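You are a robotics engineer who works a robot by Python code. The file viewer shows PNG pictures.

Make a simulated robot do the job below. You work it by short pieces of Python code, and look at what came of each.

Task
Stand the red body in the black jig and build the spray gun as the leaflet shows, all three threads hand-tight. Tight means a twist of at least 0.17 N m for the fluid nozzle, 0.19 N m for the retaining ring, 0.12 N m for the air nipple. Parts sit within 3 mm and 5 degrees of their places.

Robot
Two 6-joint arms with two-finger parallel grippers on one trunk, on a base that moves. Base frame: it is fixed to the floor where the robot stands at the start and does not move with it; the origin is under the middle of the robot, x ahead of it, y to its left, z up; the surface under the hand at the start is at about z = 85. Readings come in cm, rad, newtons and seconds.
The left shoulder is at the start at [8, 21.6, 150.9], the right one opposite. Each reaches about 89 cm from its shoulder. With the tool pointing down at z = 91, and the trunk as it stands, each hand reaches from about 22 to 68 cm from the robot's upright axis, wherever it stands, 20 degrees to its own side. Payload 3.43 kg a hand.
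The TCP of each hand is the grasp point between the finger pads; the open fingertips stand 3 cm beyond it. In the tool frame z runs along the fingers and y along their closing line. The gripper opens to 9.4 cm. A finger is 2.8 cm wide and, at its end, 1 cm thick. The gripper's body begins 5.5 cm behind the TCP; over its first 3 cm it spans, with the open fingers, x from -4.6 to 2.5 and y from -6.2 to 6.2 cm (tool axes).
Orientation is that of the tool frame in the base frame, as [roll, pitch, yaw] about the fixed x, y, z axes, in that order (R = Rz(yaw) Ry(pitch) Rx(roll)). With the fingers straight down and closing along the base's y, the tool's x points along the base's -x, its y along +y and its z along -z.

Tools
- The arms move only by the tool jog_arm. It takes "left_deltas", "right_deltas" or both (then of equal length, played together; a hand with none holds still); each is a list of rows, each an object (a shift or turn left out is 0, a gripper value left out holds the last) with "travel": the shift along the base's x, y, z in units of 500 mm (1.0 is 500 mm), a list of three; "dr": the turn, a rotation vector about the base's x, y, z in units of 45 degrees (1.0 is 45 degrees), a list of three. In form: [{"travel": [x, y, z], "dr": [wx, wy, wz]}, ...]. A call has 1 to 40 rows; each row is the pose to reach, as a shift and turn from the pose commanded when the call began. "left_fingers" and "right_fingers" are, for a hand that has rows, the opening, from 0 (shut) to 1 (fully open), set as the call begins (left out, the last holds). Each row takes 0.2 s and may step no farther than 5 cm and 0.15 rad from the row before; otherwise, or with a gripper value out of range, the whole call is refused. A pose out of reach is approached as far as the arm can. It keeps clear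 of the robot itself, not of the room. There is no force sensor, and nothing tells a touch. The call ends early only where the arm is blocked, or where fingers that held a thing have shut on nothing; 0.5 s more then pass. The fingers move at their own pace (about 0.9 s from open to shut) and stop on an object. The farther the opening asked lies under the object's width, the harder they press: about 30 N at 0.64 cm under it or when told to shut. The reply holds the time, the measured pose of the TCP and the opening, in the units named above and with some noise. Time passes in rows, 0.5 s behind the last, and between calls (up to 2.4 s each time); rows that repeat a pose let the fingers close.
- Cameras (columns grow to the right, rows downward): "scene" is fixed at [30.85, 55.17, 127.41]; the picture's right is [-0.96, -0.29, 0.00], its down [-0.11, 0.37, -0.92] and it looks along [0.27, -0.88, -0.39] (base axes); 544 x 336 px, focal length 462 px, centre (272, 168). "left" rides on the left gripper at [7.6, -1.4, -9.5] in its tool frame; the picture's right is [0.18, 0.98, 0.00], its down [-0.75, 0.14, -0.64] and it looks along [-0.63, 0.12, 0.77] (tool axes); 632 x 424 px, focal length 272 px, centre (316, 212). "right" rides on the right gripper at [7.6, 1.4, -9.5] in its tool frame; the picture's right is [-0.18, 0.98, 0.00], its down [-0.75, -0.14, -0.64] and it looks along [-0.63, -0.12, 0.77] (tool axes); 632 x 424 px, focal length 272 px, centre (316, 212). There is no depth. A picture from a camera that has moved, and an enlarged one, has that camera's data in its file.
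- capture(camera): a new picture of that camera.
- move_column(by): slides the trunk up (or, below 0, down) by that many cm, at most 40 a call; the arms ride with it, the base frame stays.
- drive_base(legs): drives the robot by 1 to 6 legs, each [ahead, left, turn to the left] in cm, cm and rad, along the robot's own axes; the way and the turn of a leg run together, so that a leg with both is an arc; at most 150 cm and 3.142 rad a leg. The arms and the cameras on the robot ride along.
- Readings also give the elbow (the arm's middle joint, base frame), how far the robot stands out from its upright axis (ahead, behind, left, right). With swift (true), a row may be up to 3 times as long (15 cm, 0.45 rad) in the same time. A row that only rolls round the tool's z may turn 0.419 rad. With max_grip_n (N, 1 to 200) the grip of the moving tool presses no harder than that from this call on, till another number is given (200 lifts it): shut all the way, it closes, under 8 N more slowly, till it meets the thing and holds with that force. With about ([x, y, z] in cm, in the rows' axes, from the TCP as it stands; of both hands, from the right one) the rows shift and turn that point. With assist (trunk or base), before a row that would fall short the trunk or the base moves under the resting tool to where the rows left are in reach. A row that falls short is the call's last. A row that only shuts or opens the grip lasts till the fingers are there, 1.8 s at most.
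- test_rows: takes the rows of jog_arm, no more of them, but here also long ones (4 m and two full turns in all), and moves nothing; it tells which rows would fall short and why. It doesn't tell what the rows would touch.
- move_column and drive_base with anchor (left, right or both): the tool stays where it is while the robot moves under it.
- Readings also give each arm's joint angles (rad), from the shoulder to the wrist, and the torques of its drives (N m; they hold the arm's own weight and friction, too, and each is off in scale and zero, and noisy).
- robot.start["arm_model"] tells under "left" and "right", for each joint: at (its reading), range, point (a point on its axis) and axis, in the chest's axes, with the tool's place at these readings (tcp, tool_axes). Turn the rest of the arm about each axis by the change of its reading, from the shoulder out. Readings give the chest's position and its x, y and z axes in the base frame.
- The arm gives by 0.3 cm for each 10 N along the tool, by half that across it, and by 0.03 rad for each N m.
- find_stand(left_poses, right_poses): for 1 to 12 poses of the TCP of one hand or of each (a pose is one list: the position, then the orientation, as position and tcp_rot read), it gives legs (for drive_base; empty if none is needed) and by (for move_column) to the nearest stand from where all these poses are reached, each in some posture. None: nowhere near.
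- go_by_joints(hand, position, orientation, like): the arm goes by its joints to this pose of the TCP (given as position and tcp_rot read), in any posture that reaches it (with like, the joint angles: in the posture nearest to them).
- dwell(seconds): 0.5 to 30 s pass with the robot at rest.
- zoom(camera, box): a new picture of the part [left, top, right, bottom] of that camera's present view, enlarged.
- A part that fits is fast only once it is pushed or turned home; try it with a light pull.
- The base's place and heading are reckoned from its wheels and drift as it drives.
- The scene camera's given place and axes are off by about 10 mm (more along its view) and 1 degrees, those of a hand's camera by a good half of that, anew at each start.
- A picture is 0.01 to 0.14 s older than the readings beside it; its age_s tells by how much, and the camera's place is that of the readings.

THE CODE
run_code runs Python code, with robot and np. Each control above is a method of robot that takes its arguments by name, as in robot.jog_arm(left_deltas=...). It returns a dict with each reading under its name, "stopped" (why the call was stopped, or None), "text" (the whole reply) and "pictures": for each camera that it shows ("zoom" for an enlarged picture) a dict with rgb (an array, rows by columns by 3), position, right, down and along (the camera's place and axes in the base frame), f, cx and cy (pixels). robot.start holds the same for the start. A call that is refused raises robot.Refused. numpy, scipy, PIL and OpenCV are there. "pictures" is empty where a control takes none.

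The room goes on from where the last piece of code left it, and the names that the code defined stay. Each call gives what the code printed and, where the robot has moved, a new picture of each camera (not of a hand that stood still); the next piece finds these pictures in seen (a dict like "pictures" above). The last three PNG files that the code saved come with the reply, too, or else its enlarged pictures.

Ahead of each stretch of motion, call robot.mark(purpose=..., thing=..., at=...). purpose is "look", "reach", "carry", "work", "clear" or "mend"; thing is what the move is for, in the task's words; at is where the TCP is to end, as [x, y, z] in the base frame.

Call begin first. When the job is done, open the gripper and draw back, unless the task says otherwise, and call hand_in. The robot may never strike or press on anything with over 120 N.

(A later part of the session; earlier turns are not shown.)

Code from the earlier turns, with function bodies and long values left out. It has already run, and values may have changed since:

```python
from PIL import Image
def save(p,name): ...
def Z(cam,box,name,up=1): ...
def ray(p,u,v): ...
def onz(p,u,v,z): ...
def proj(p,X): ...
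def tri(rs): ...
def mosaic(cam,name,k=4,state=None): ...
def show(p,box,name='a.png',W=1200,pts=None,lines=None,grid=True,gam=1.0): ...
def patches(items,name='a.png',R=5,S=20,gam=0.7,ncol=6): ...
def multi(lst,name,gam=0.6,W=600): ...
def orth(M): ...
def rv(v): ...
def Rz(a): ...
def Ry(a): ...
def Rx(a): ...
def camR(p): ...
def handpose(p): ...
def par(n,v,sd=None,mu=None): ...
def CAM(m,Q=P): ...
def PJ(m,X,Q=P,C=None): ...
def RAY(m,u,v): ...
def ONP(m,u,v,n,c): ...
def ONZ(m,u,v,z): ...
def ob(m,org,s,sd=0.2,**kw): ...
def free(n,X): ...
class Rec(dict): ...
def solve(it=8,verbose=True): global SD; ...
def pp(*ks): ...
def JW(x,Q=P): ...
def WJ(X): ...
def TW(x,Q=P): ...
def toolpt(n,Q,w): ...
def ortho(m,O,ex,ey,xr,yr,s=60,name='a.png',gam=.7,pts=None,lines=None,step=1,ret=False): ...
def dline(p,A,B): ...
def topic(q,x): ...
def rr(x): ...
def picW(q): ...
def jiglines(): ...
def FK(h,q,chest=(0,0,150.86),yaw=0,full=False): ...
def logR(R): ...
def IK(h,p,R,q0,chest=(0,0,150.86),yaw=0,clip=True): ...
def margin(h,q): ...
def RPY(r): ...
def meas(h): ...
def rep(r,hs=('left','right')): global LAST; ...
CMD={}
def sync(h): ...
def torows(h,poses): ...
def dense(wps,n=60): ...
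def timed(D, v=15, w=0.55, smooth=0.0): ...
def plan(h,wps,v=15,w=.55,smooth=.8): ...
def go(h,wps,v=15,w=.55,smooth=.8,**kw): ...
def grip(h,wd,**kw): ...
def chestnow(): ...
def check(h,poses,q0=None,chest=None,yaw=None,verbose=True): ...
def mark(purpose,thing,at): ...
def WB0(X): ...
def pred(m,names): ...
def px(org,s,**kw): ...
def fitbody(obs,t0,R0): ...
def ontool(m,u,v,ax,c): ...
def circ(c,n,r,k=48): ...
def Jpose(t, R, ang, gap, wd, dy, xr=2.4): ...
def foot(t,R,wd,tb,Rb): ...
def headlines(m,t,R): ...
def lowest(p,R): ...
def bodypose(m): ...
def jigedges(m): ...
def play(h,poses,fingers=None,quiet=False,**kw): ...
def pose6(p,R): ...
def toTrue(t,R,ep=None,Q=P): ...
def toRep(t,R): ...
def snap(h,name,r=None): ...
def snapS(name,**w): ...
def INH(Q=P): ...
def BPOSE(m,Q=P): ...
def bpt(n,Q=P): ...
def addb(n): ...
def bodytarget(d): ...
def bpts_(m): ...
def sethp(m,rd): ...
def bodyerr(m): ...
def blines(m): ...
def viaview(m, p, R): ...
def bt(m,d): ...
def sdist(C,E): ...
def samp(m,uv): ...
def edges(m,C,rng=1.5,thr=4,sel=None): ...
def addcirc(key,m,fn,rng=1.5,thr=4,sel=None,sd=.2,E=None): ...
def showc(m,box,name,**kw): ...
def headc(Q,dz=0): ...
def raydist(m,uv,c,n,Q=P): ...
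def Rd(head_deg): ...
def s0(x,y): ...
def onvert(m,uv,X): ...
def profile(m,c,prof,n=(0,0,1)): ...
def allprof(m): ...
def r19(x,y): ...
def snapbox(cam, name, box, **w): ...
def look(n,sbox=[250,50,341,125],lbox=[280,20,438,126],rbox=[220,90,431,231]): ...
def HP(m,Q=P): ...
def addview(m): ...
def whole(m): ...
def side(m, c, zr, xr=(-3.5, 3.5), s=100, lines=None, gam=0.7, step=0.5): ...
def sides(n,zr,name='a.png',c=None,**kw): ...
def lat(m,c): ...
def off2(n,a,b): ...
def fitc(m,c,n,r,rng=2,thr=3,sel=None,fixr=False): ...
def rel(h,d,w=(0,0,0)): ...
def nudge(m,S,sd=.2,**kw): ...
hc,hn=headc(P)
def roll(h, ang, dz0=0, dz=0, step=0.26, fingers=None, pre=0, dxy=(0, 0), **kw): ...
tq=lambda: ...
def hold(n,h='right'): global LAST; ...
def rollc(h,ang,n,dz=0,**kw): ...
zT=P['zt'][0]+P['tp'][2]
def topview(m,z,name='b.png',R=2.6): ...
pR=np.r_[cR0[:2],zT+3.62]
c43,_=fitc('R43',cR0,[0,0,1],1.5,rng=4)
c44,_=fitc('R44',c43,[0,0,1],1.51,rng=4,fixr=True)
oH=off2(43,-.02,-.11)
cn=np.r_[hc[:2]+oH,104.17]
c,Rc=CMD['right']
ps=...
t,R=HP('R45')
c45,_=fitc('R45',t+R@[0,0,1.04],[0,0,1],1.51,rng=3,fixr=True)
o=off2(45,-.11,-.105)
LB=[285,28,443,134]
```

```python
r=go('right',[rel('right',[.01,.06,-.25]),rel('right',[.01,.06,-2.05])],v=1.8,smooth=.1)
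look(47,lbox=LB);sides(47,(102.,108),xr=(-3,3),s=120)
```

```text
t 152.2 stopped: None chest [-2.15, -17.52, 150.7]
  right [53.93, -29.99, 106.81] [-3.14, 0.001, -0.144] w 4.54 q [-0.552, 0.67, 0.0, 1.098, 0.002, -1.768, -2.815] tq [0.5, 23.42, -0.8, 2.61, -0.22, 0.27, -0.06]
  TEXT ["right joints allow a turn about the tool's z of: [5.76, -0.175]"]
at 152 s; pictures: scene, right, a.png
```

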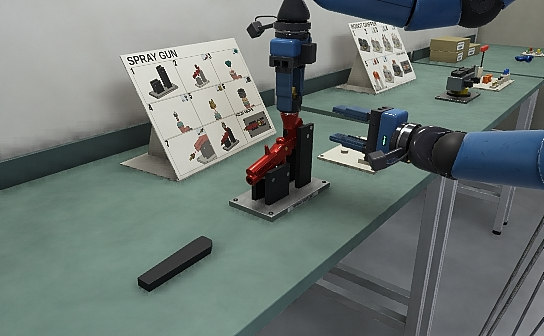

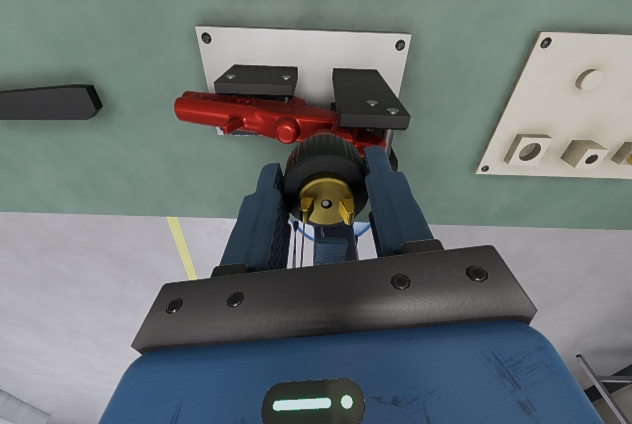

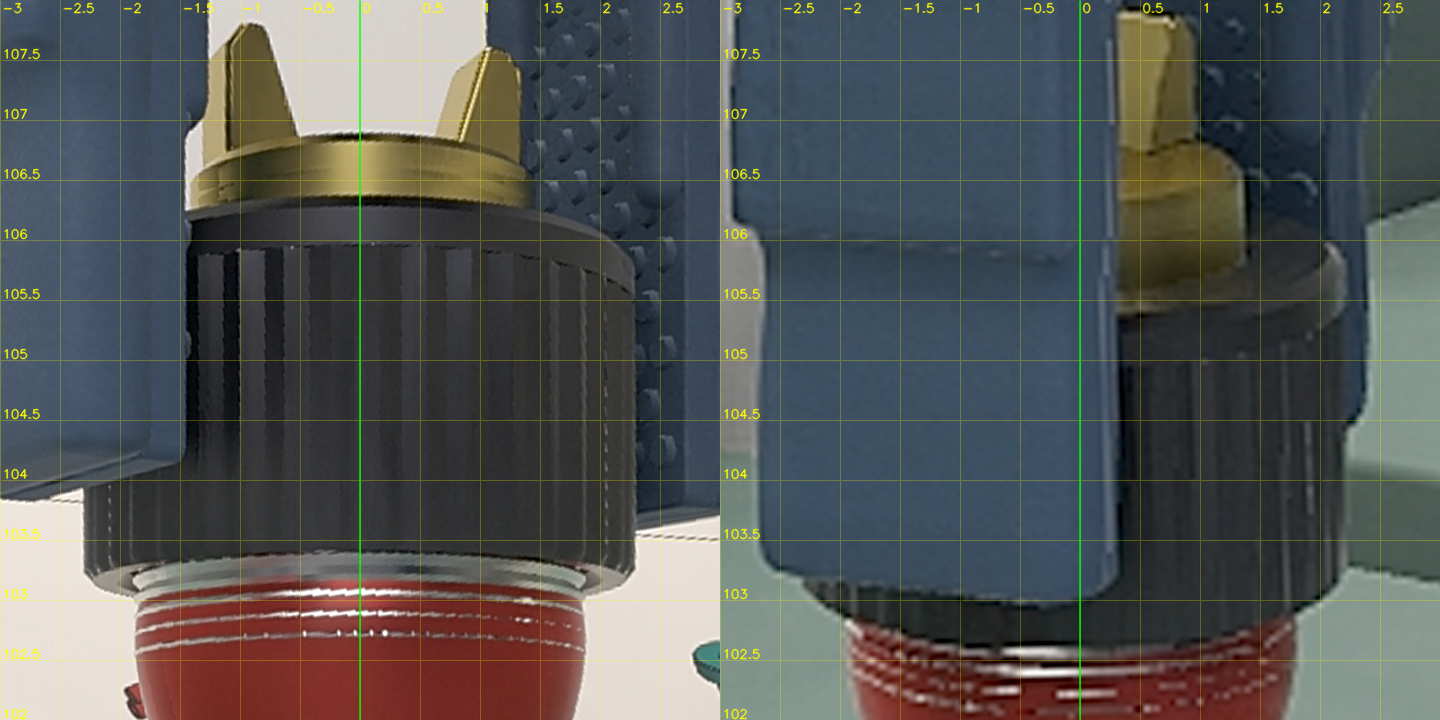

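```python
mark('work','retaining ring',rel('right',[0,0,-.5])[0])
r=go('right',[rel('right',[0,0,-.22])],v=1)
look(48,lbox=LB);sides(48,(102.,108),xr=(-3,3),s=120)
```

```text
t 153.1 stopped: None chest [-2.3, -17.6, 150.71]
  right [53.93, -29.98, 106.8] [-3.14, 0.001, -0.144] w 4.53 q [-0.55, 0.672, 0.0, 1.094, 0.002, -1.765, -2.817] tq [-0.79, 19.29, -0.86, 1.01, -0.15, 0.83, -0.02]
  TEXT ["right joints allow a turn about the tool's z of: [5.76, -0.175]"]
at 153 s; pictures: scene, a.png
```

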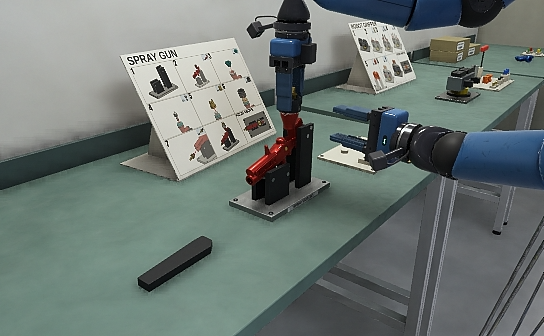

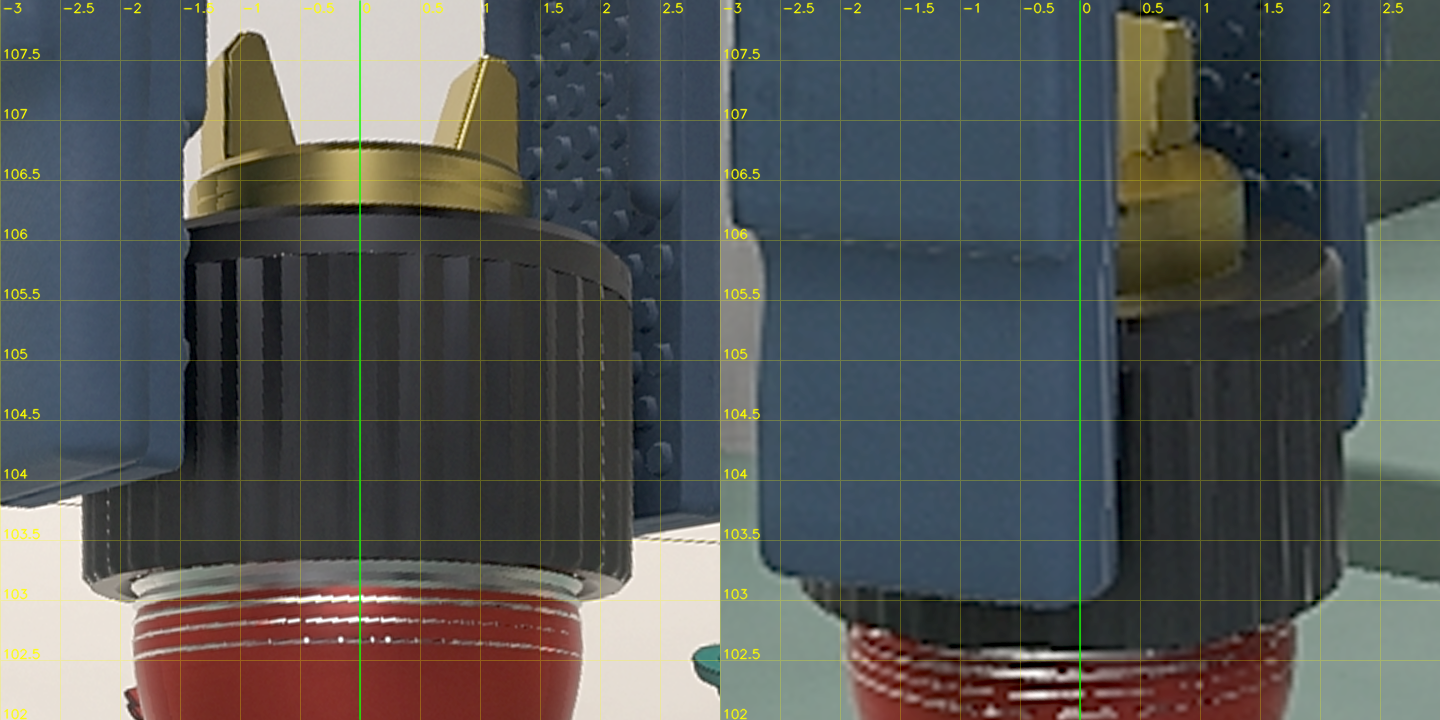

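```python
r=roll('right',5.65,dz=-.1)
look(49,lbox=LB);sides(49,(102.,108),xr=(-3,3),s=120);topview('R49',104.17+2.43)
```

```text
t 158.5 stopped: None chest [-2.32, -17.61, 150.71]
  right [53.83, -30.03, 106.71] [-3.139, -0.001, 0.487] w 4.53 q [-0.55, 0.672, 0.0, 1.089, 0.003, -1.763, 2.836] tq [1.15, 20.26, -1.02, 1.7, -0.57, 0.82, -0.05]
  TEXT ["right joints allow a turn about the tool's z of: [0.175, -5.76]"]
at 158 s; pictures: scene, right, a.png, b.png
```

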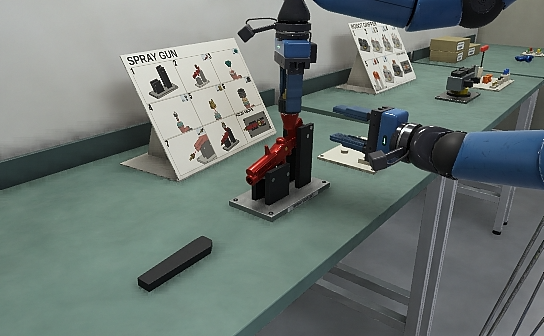

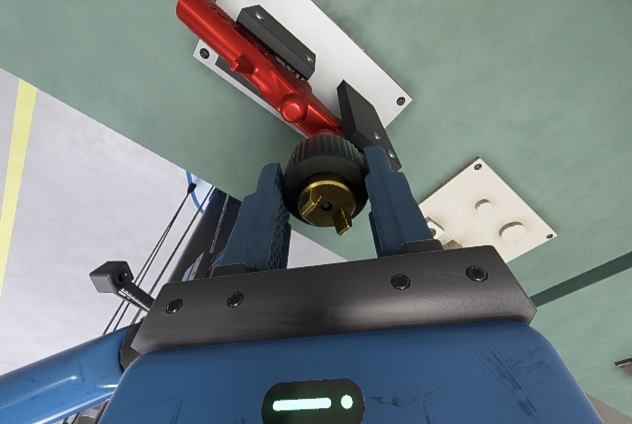

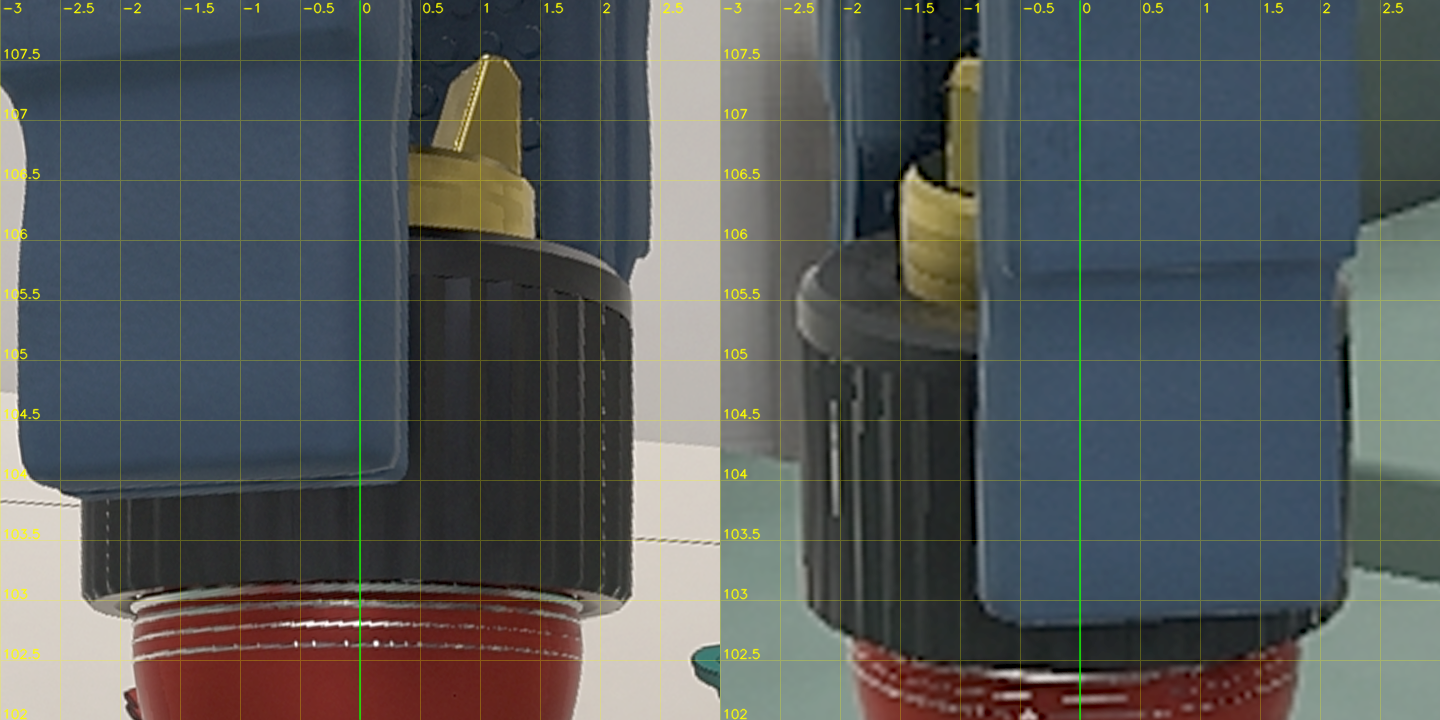

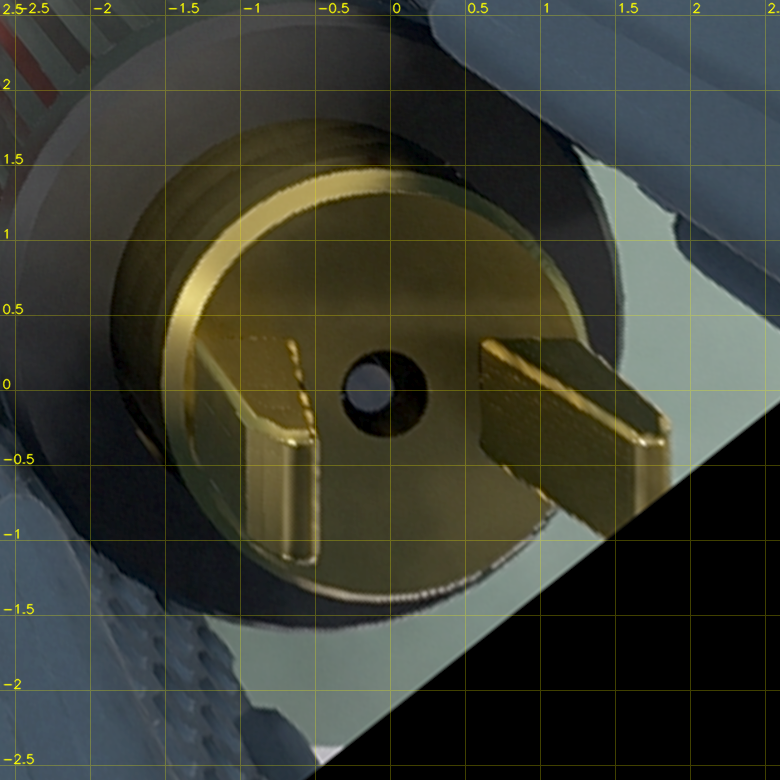

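```python
def ringstroke(dz_up,parts=(2.85,2.85),dxy=(0,0)):
    grip('right',5.4)
    roll('right',-sum(parts),dz=dz_up,step=.38,dxy=dxy)
    grip('right',0)
    for a in parts:
        roll('right',a,dz=-.2*a/6.283)
        if tq()>.12: return True
    return False
print(ringstroke(.12,dxy=(0,-.03)))
look(50,lbox=LB);sides(50,(102.,108),xr=(-3,3),s=120);topview('R50',104.17+2.43)
```

```text
t 159.2 stopped: None chest [-2.13, -17.55, 150.73]
  right [53.9, -30.28, 106.5] [3.138, 0.001, 0.494] w 5.42 q [-0.552, 0.67, 0.0, 1.091, -0.005, -1.761, 2.831] tq [-0.6, 21.55, -0.97, 2.74, -0.16, 0.23, -0.13]
  TEXT ["right joints allow a turn about the tool's z of: [0.175, -5.76]"]
t 163.1 stopped: None chest [-2.18, -17.51, 150.73]
  right [53.8, -30.18, 106.69] [3.139, 0.0, -0.089] w 5.42 q [-0.552, 0.67, 0.0, 1.096, -0.002, -1.766, -2.871] tq [-0.08, 22.51, -0.9, 1.98, -0.14, 0.22, -0.13]
  TEXT ["right joints allow a turn about the tool's z of: [5.76, 0.0]"]
t 164.0 stopped: None chest [-2.11, -17.52, 150.83]
  right [53.87, -30.13, 106.66] [3.139, -0.001, -0.087] w 4.47 q [-0.553, 0.67, 0.0, 1.096, -0.002, -1.765, -2.871] tq [0.9, 20.24, -0.86, 1.98, -0.17, -0.32, -0.1]
  TEXT ["right joints allow a turn about the tool's z of: [5.76, 0.0]"]
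t 167.2 stopped: None chest [-2.19, -17.52, 150.77]
  right [53.88, -30.11, 106.58] [3.134, -0.002, -2.941] w 4.47 q [-0.548, 0.672, 0.0, 1.087, 0.007, -1.765, -0.017] tq [2.19, 21.58, -0.99, 2.39, -0.38, 0.37, -0.22]
  TEXT ["right joints allow a turn about the tool's z of: [2.967, -2.967]"]
t 170.1 stopped: None chest [-2.15, -17.52, 150.77]
  right [53.98, -30.03, 106.57] [-3.138, 0.005, 0.494] w 4.47 q [-0.552, 0.675, 0.0, 1.08, 0.003, -1.759, 2.831] tq [2.08, 21.79, -0.58, 2.14, -0.59, 0.34, -0.02]
  TEXT ["right joints allow a turn about the tool's z of: [0.175, -5.76]"]
False
at 170 s; pictures: scene, a.png, b.png
```

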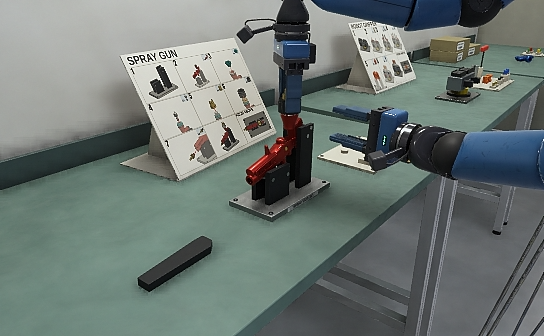

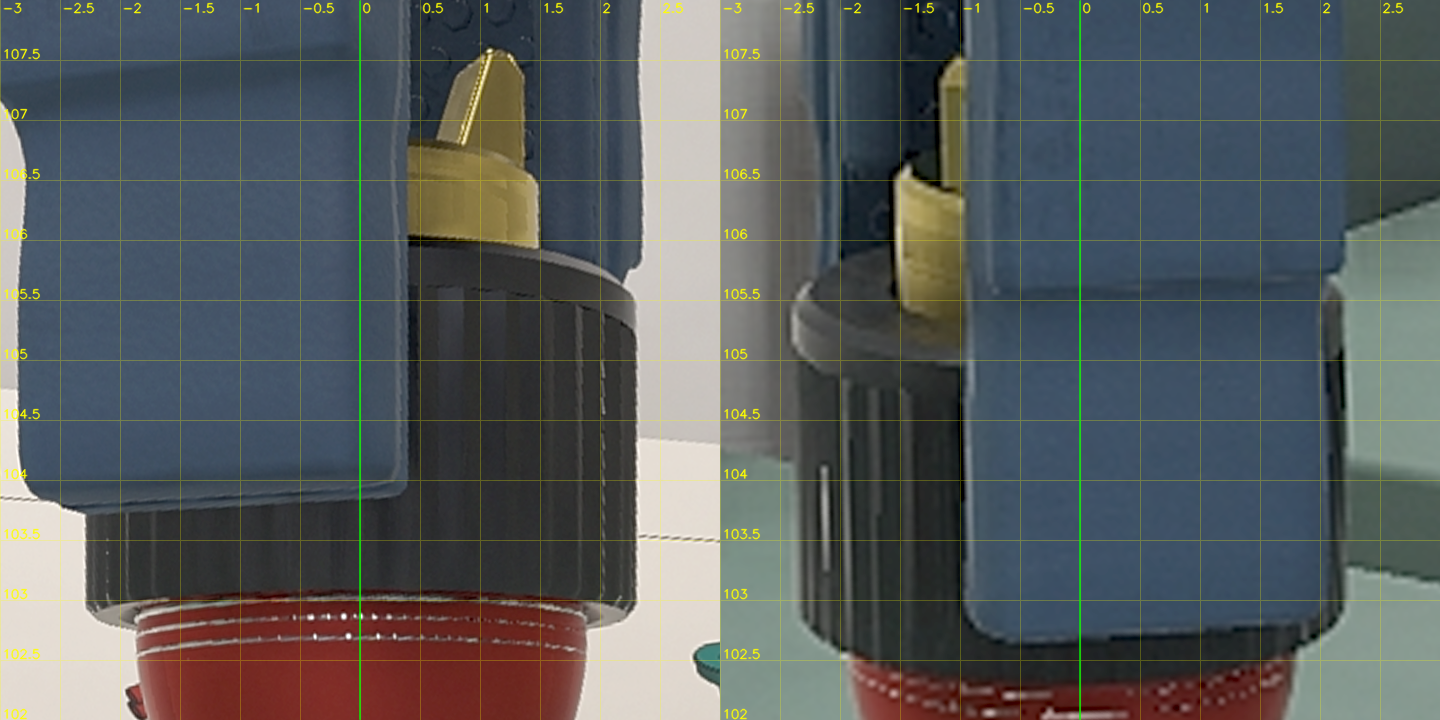

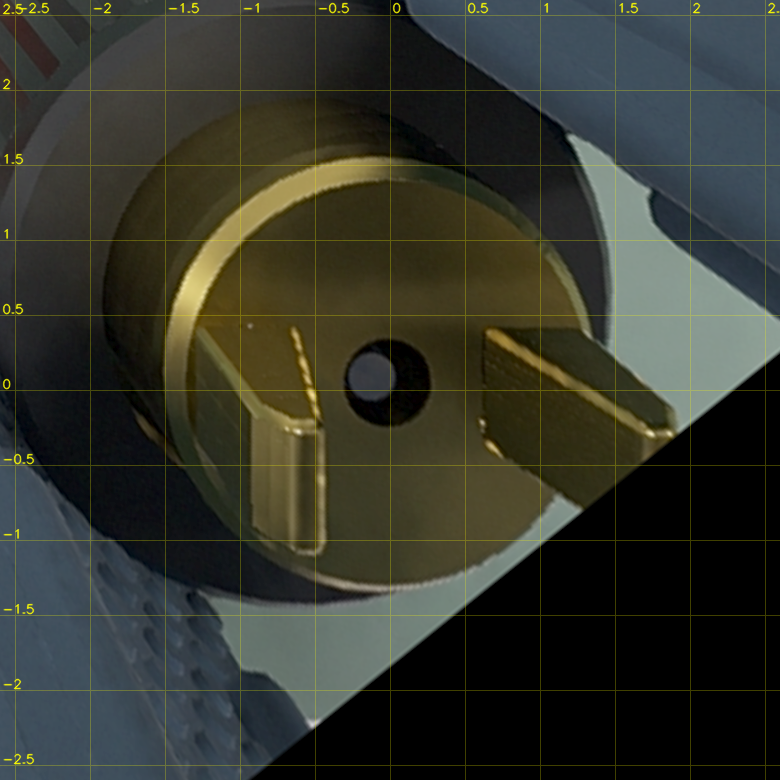

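```python
def ringstroke(dz_up,parts,dxy=(0,0)):
    grip('right',5.4)
    roll('right',-sum(parts),dz=dz_up,step=.38,dxy=dxy)
    grip('right',0);look(51,lbox=LB)
    for i,a in enumerate(parts):
        roll('right',a,dz=-.18*a/6.283,step=.22);snapbox('right','R52_%d'%i,[220,90,431,231])
        if tq()>.12: return True
    return False
print(ringstroke(.1,(1.4,1.4,1.4,1.4),dxy=(0,.05)))
look(52,lbox=LB);sides(52,(102.,108),xr=(-3,3),s=120);topview('R52',104.17+2.43)
multi([(m,[275,120,375,230]) for m in['R51','R52']],'c.png',gam=.5,W=650)
```

```text
t 171.0 stopped: None chest [-2.16, -17.55, 150.77]
  right [53.98, -30.16, 106.47] [3.14, 0.0, 0.49] w 5.37 q [-0.552, 0.672, 0.0, 1.087, -0.002, -1.758, 2.833] tq [-0.05, 21.37, -0.69, 2.54, -0.1, 0.11, -0.13]
  TEXT ["right joints allow a turn about the tool's z of: [0.175, -5.76]"]
t 174.9 stopped: None chest [-2.27, -17.54, 150.8]
  right [53.96, -30.15, 106.57] [3.136, 0.001, -0.186] w 5.37 q [-0.552, 0.674, 0.0, 1.087, -0.003, -1.763, -2.772] tq [-0.15, 22.15, -0.9, 2.06, -0.08, 0.24, -0.07]
  TEXT ["right joints allow a turn about the tool's z of: [5.76, -0.175]"]
t 176.0 stopped: None chest [-2.24, -17.51, 150.8]
  right [53.91, -30.07, 106.58] [3.138, 0.001, -0.184] w 4.54 q [-0.553, 0.674, 0.0, 1.084, -0.003, -1.763, -2.772] tq [1.92, 22.91, -0.84, 2.63, -0.42, 0.05, -0.14]
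  TEXT ["right joints allow a turn about the tool's z of: [5.76, -0.175]"]
t 178.0 stopped: None chest [-2.28, -17.54, 150.8]
  right [53.95, -30.22, 106.51] [3.137, 0.001, -1.59] w 4.54 q [-0.55, 0.674, 0.0, 1.084, 0.002, -1.763, -1.372] tq [-0.22, 22.32, -0.89, 1.8, 0.0, 0.32, -0.09]
  TEXT ["right joints allow a turn about the tool's z of: [4.363, -1.571]"]
t 180.2 stopped: None chest [-2.3, -17.52, 150.8]
  right [53.63, -30.03, 106.43] [3.136, -0.002, -2.99] w 4.54 q [-0.55, 0.67, 0.0, 1.091, 0.007, -1.761, 0.03] tq [1.42, 24.13, -0.87, 2.85, -0.42, 0.82, -0.06]
  TEXT ["right joints allow a turn about the tool's z of: [2.967, -2.967]"]
t 182.2 stopped: None chest [-2.13, -17.53, 150.79]
  right [53.91, -29.96, 106.63] [-3.139, 0.002, 1.899] w 4.54 q [-0.553, 0.67, 0.0, 1.091, 0.0, -1.761, 1.428] tq [1.99, 22.81, -0.73, 2.96, -0.42, 0.18, -0.14]
  TEXT ["right joints allow a turn about the tool's z of: [1.571, -4.363]"]
t 184.3 stopped: None chest [-2.16, -17.51, 150.79]
  right [53.9, -30.01, 106.46] [3.141, 0.001, 0.493] w 4.54 q [-0.553, 0.67, 0.0, 1.086, -0.002, -1.756, 2.833] tq [2.52, 21.85, -0.78, 1.89, -0.62, -0.1, -0.05]
  TEXT ["right joints allow a turn about the tool's z of: [0.175, -5.76]"]
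False
t.png origin (275, 120) scale 6.5
t.png origin (275, 120) scale 6.5
at 184 s; pictures: scene, a.png, b.png, c.png
```

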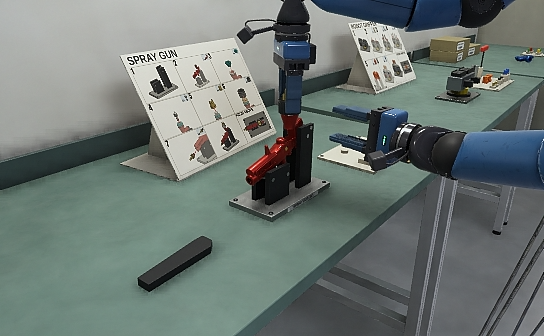

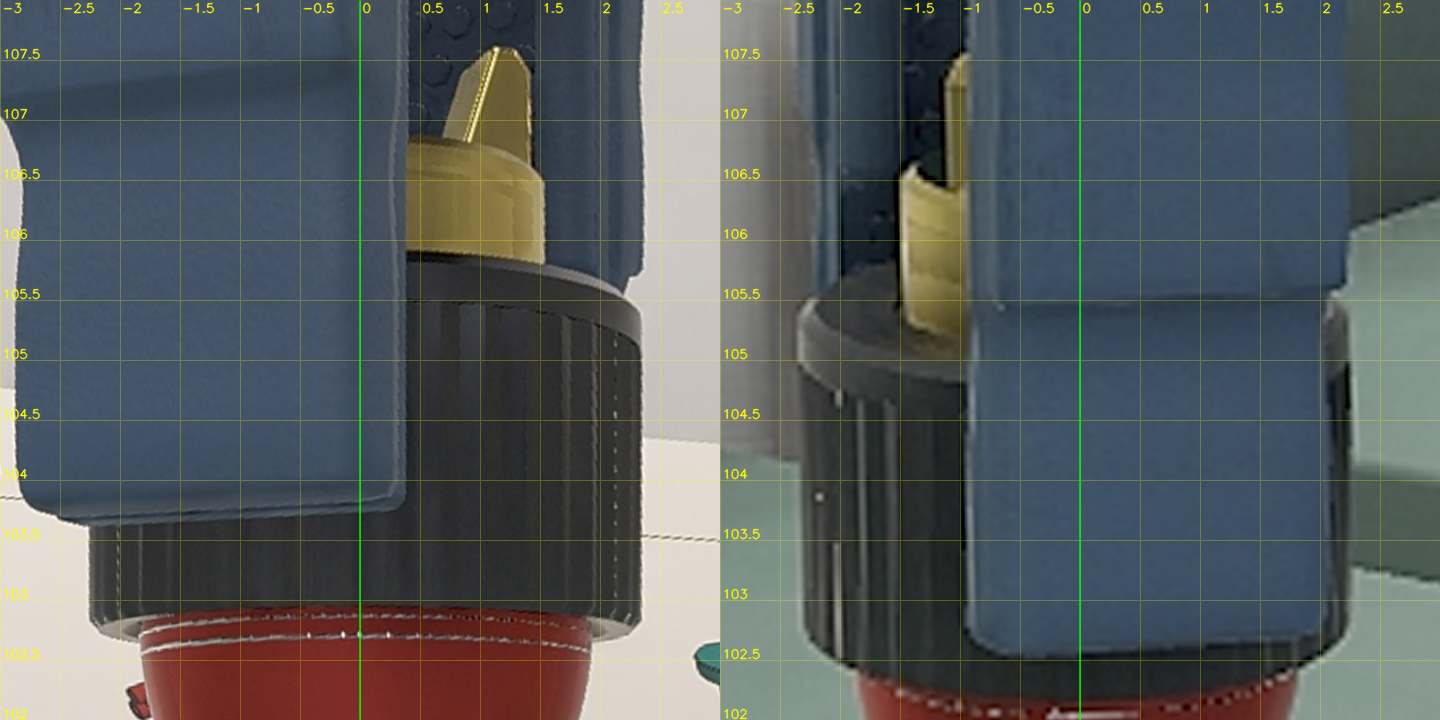

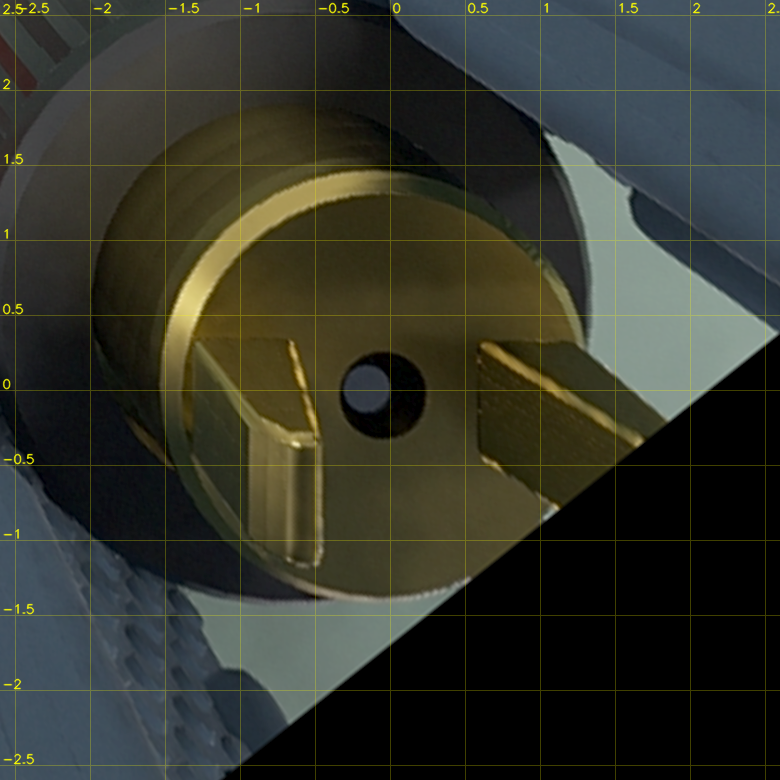

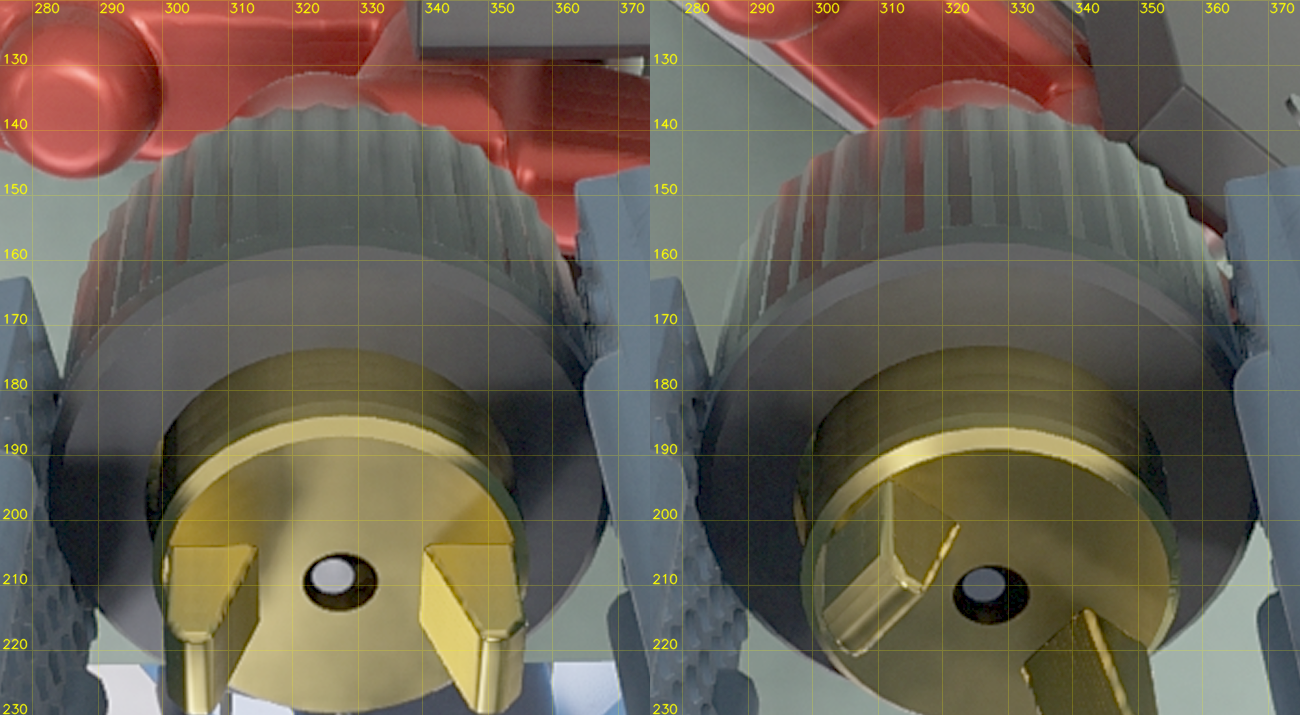

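```python
print(ringstroke(0.0,(1.7,.5,.4,.4,.4,.4,.4),dxy=(0,.07)))
look(53,lbox=LB);sides(53,(102.,108),xr=(-3,3),s=120);topview('R53',104.17+2.43)
multi([(m,[275,120,375,230]) for m in['R51','R53']],'c.png',gam=.5,W=650)
```

```text
t 185.4 stopped: None chest [-2.17, -17.56, 150.79]
  right [53.86, -30.11, 106.37] [3.141, 0.001, 0.491] w 5.43 q [-0.552, 0.67, 0.0, 1.087, -0.002, -1.756, 2.834] tq [0.06, 21.47, -0.78, 2.52, -0.07, 0.14, -0.16]
  TEXT ["right joints allow a turn about the tool's z of: [0.175, -5.76]"]
t 188.6 stopped: None chest [-2.11, -17.63, 150.82]
  right [53.91, -29.93, 106.61] [3.139, 0.001, -1.582] w 5.43 q [-0.553, 0.674, 0.0, 1.082, 0.0, -1.758, -1.374] tq [0.31, 22.59, -0.97, 1.91, -0.07, 0.12, -0.12]
  TEXT ["right joints allow a turn about the tool's z of: [4.363, -1.571]"]
t 189.5 stopped: None chest [-2.13, -17.63, 150.82]
  right [53.88, -29.95, 106.56] [3.136, -0.001, -1.59] w 4.48 q [-0.553, 0.674, 0.0, 1.08, 0.0, -1.758, -1.368] tq [-0.15, 22.66, -0.92, 2.84, -0.22, -0.18, -0.14]
  TEXT ["right joints allow a turn about the tool's z of: [4.363, -1.571]"]
t 192.1 stopped: None chest [-2.13, -17.63, 150.82]
  right [53.9, -30.1, 106.4] [-3.14, -0.004, 3.003] w 4.48 q [-0.552, 0.674, 0.0, 1.079, 0.0, -1.756, 0.323] tq [0.56, 21.34, -1.04, 1.73, 0.16, -0.02, 0.22]
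  TEXT ["right joints allow a turn about the tool's z of: [2.618, -3.316]"]
True
t.png origin (275, 120) scale 6.5
t.png origin (275, 120) scale 6.5
at 192 s; pictures: scene, right, a.png, b.png, c.png
```

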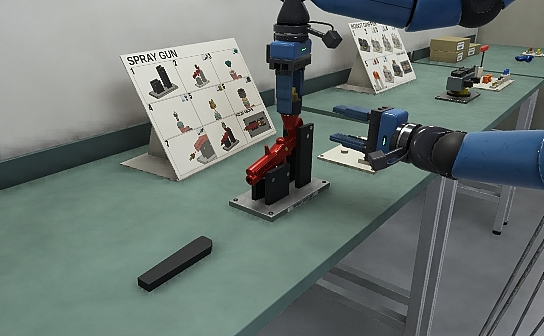

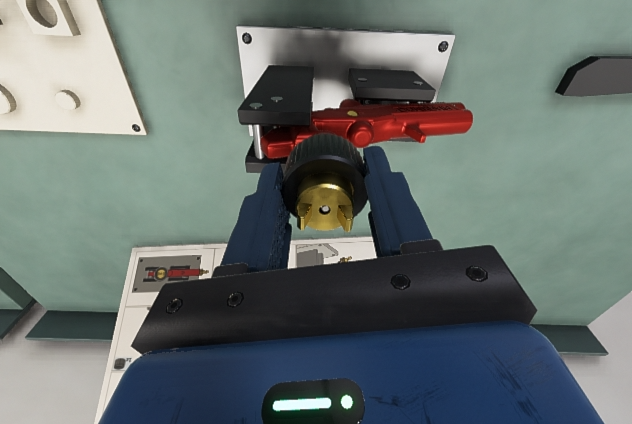

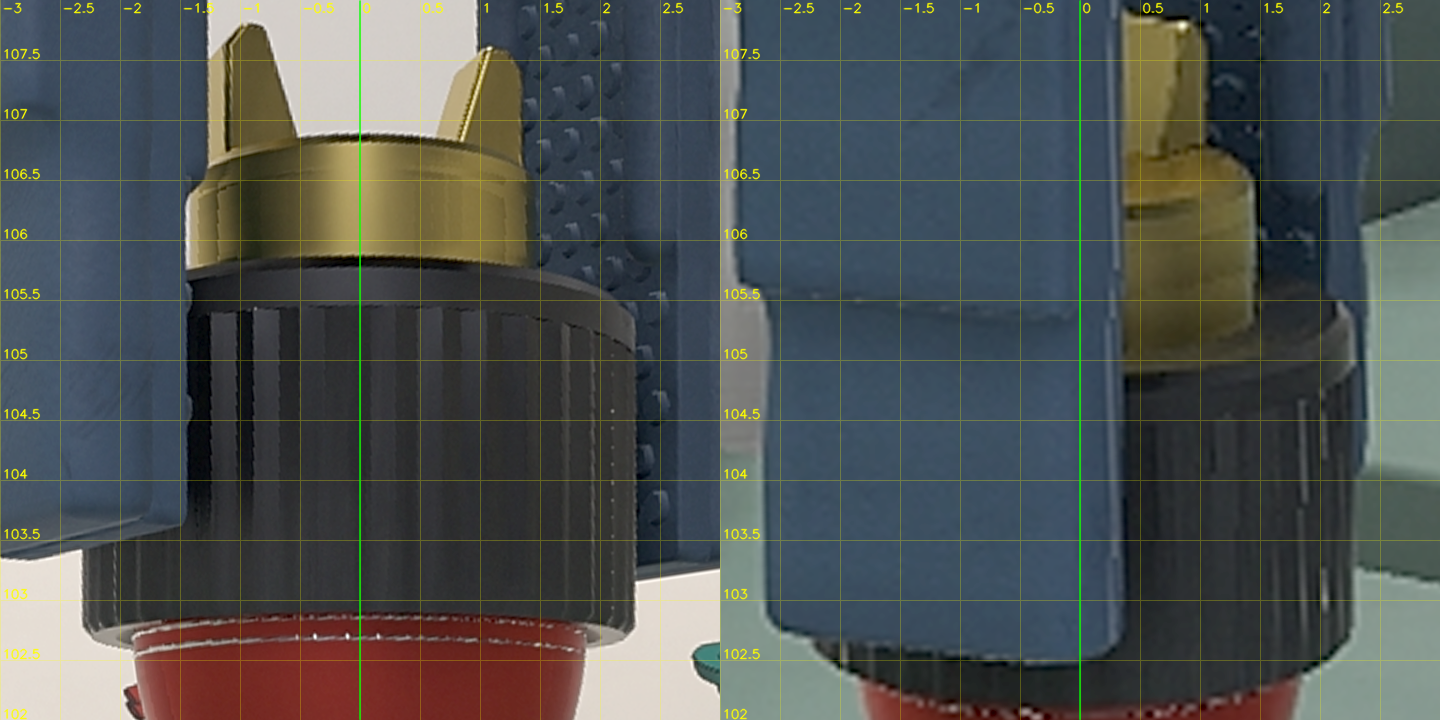

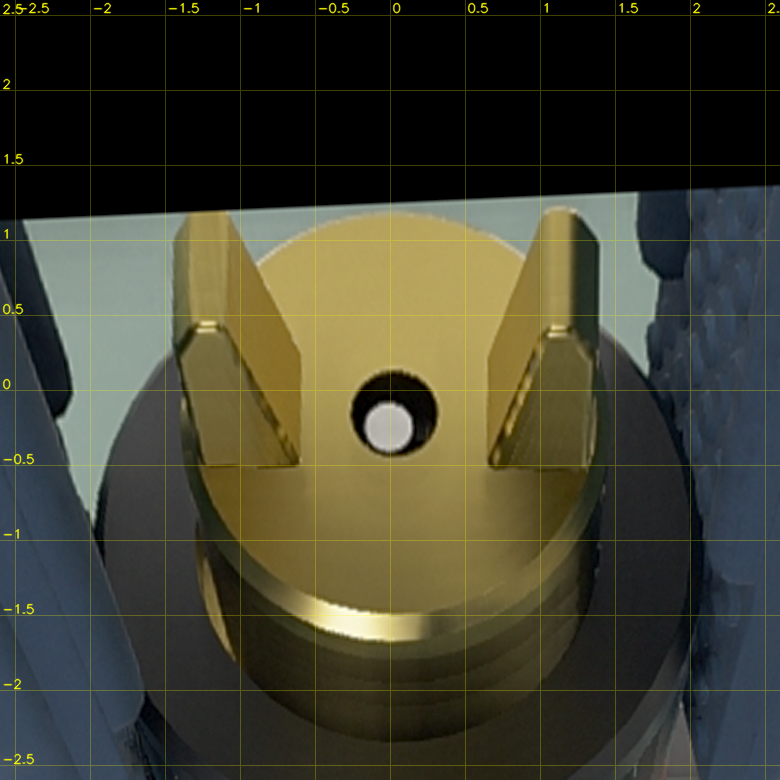

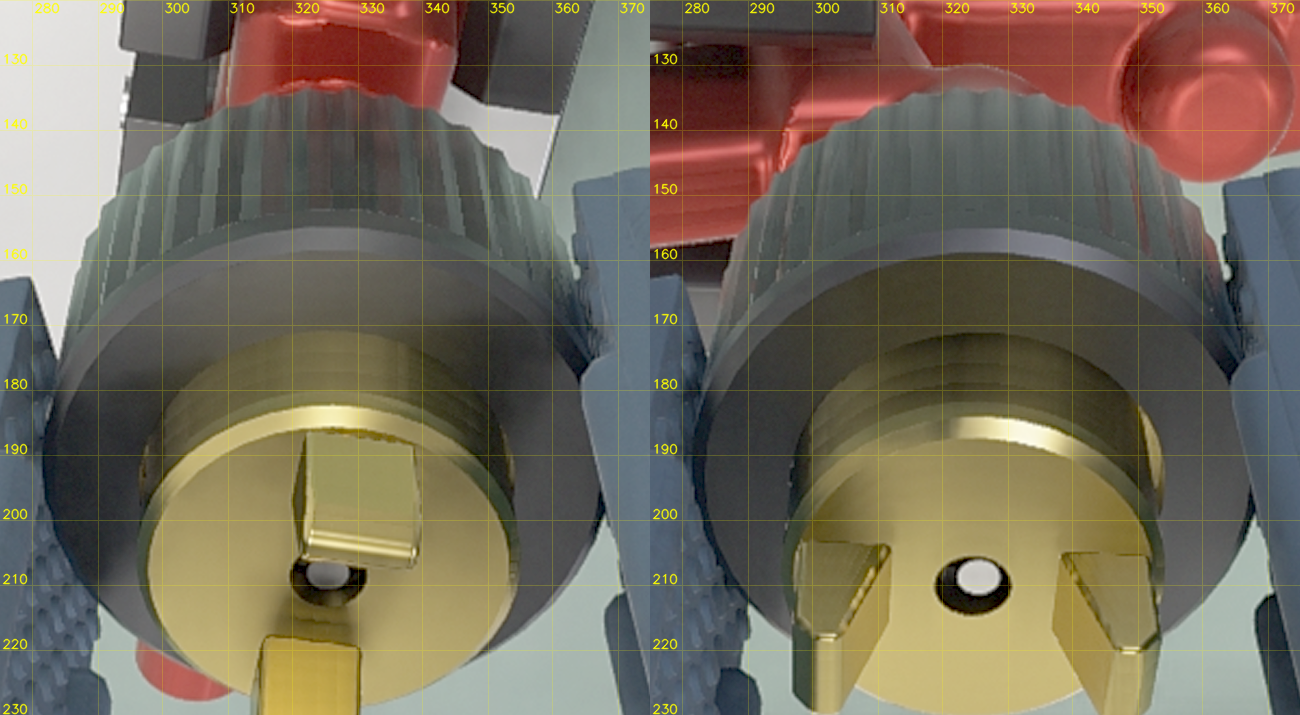

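```python
r=rollc('right',.12,3);print(tq())
look(54,lbox=LB);topview('R54',104.17+2.43)
Image.fromarray(np.hstack([side('L%d'%n,hc,(102,108),xr=(-3,3),s=120) for n in(53,54)])).save('a.png')
```

```text
t 193.1 stopped: None chest [-1.96, -17.58, 150.77]
  right [53.9, -30.1, 106.4] [-3.14, -0.002, 2.884] w 4.48 q [-0.553, 0.672, 0.0, 1.084, -0.002, -1.758, 0.443] tq [-0.97, 23.21, -0.53, 2.2, 0.32, 0.14, 0.26]
  TEXT ["right joints allow a turn about the tool's z of: [2.443, -3.316]"]
0.35
at 193 s; pictures: scene, right, b.png, a.png
```

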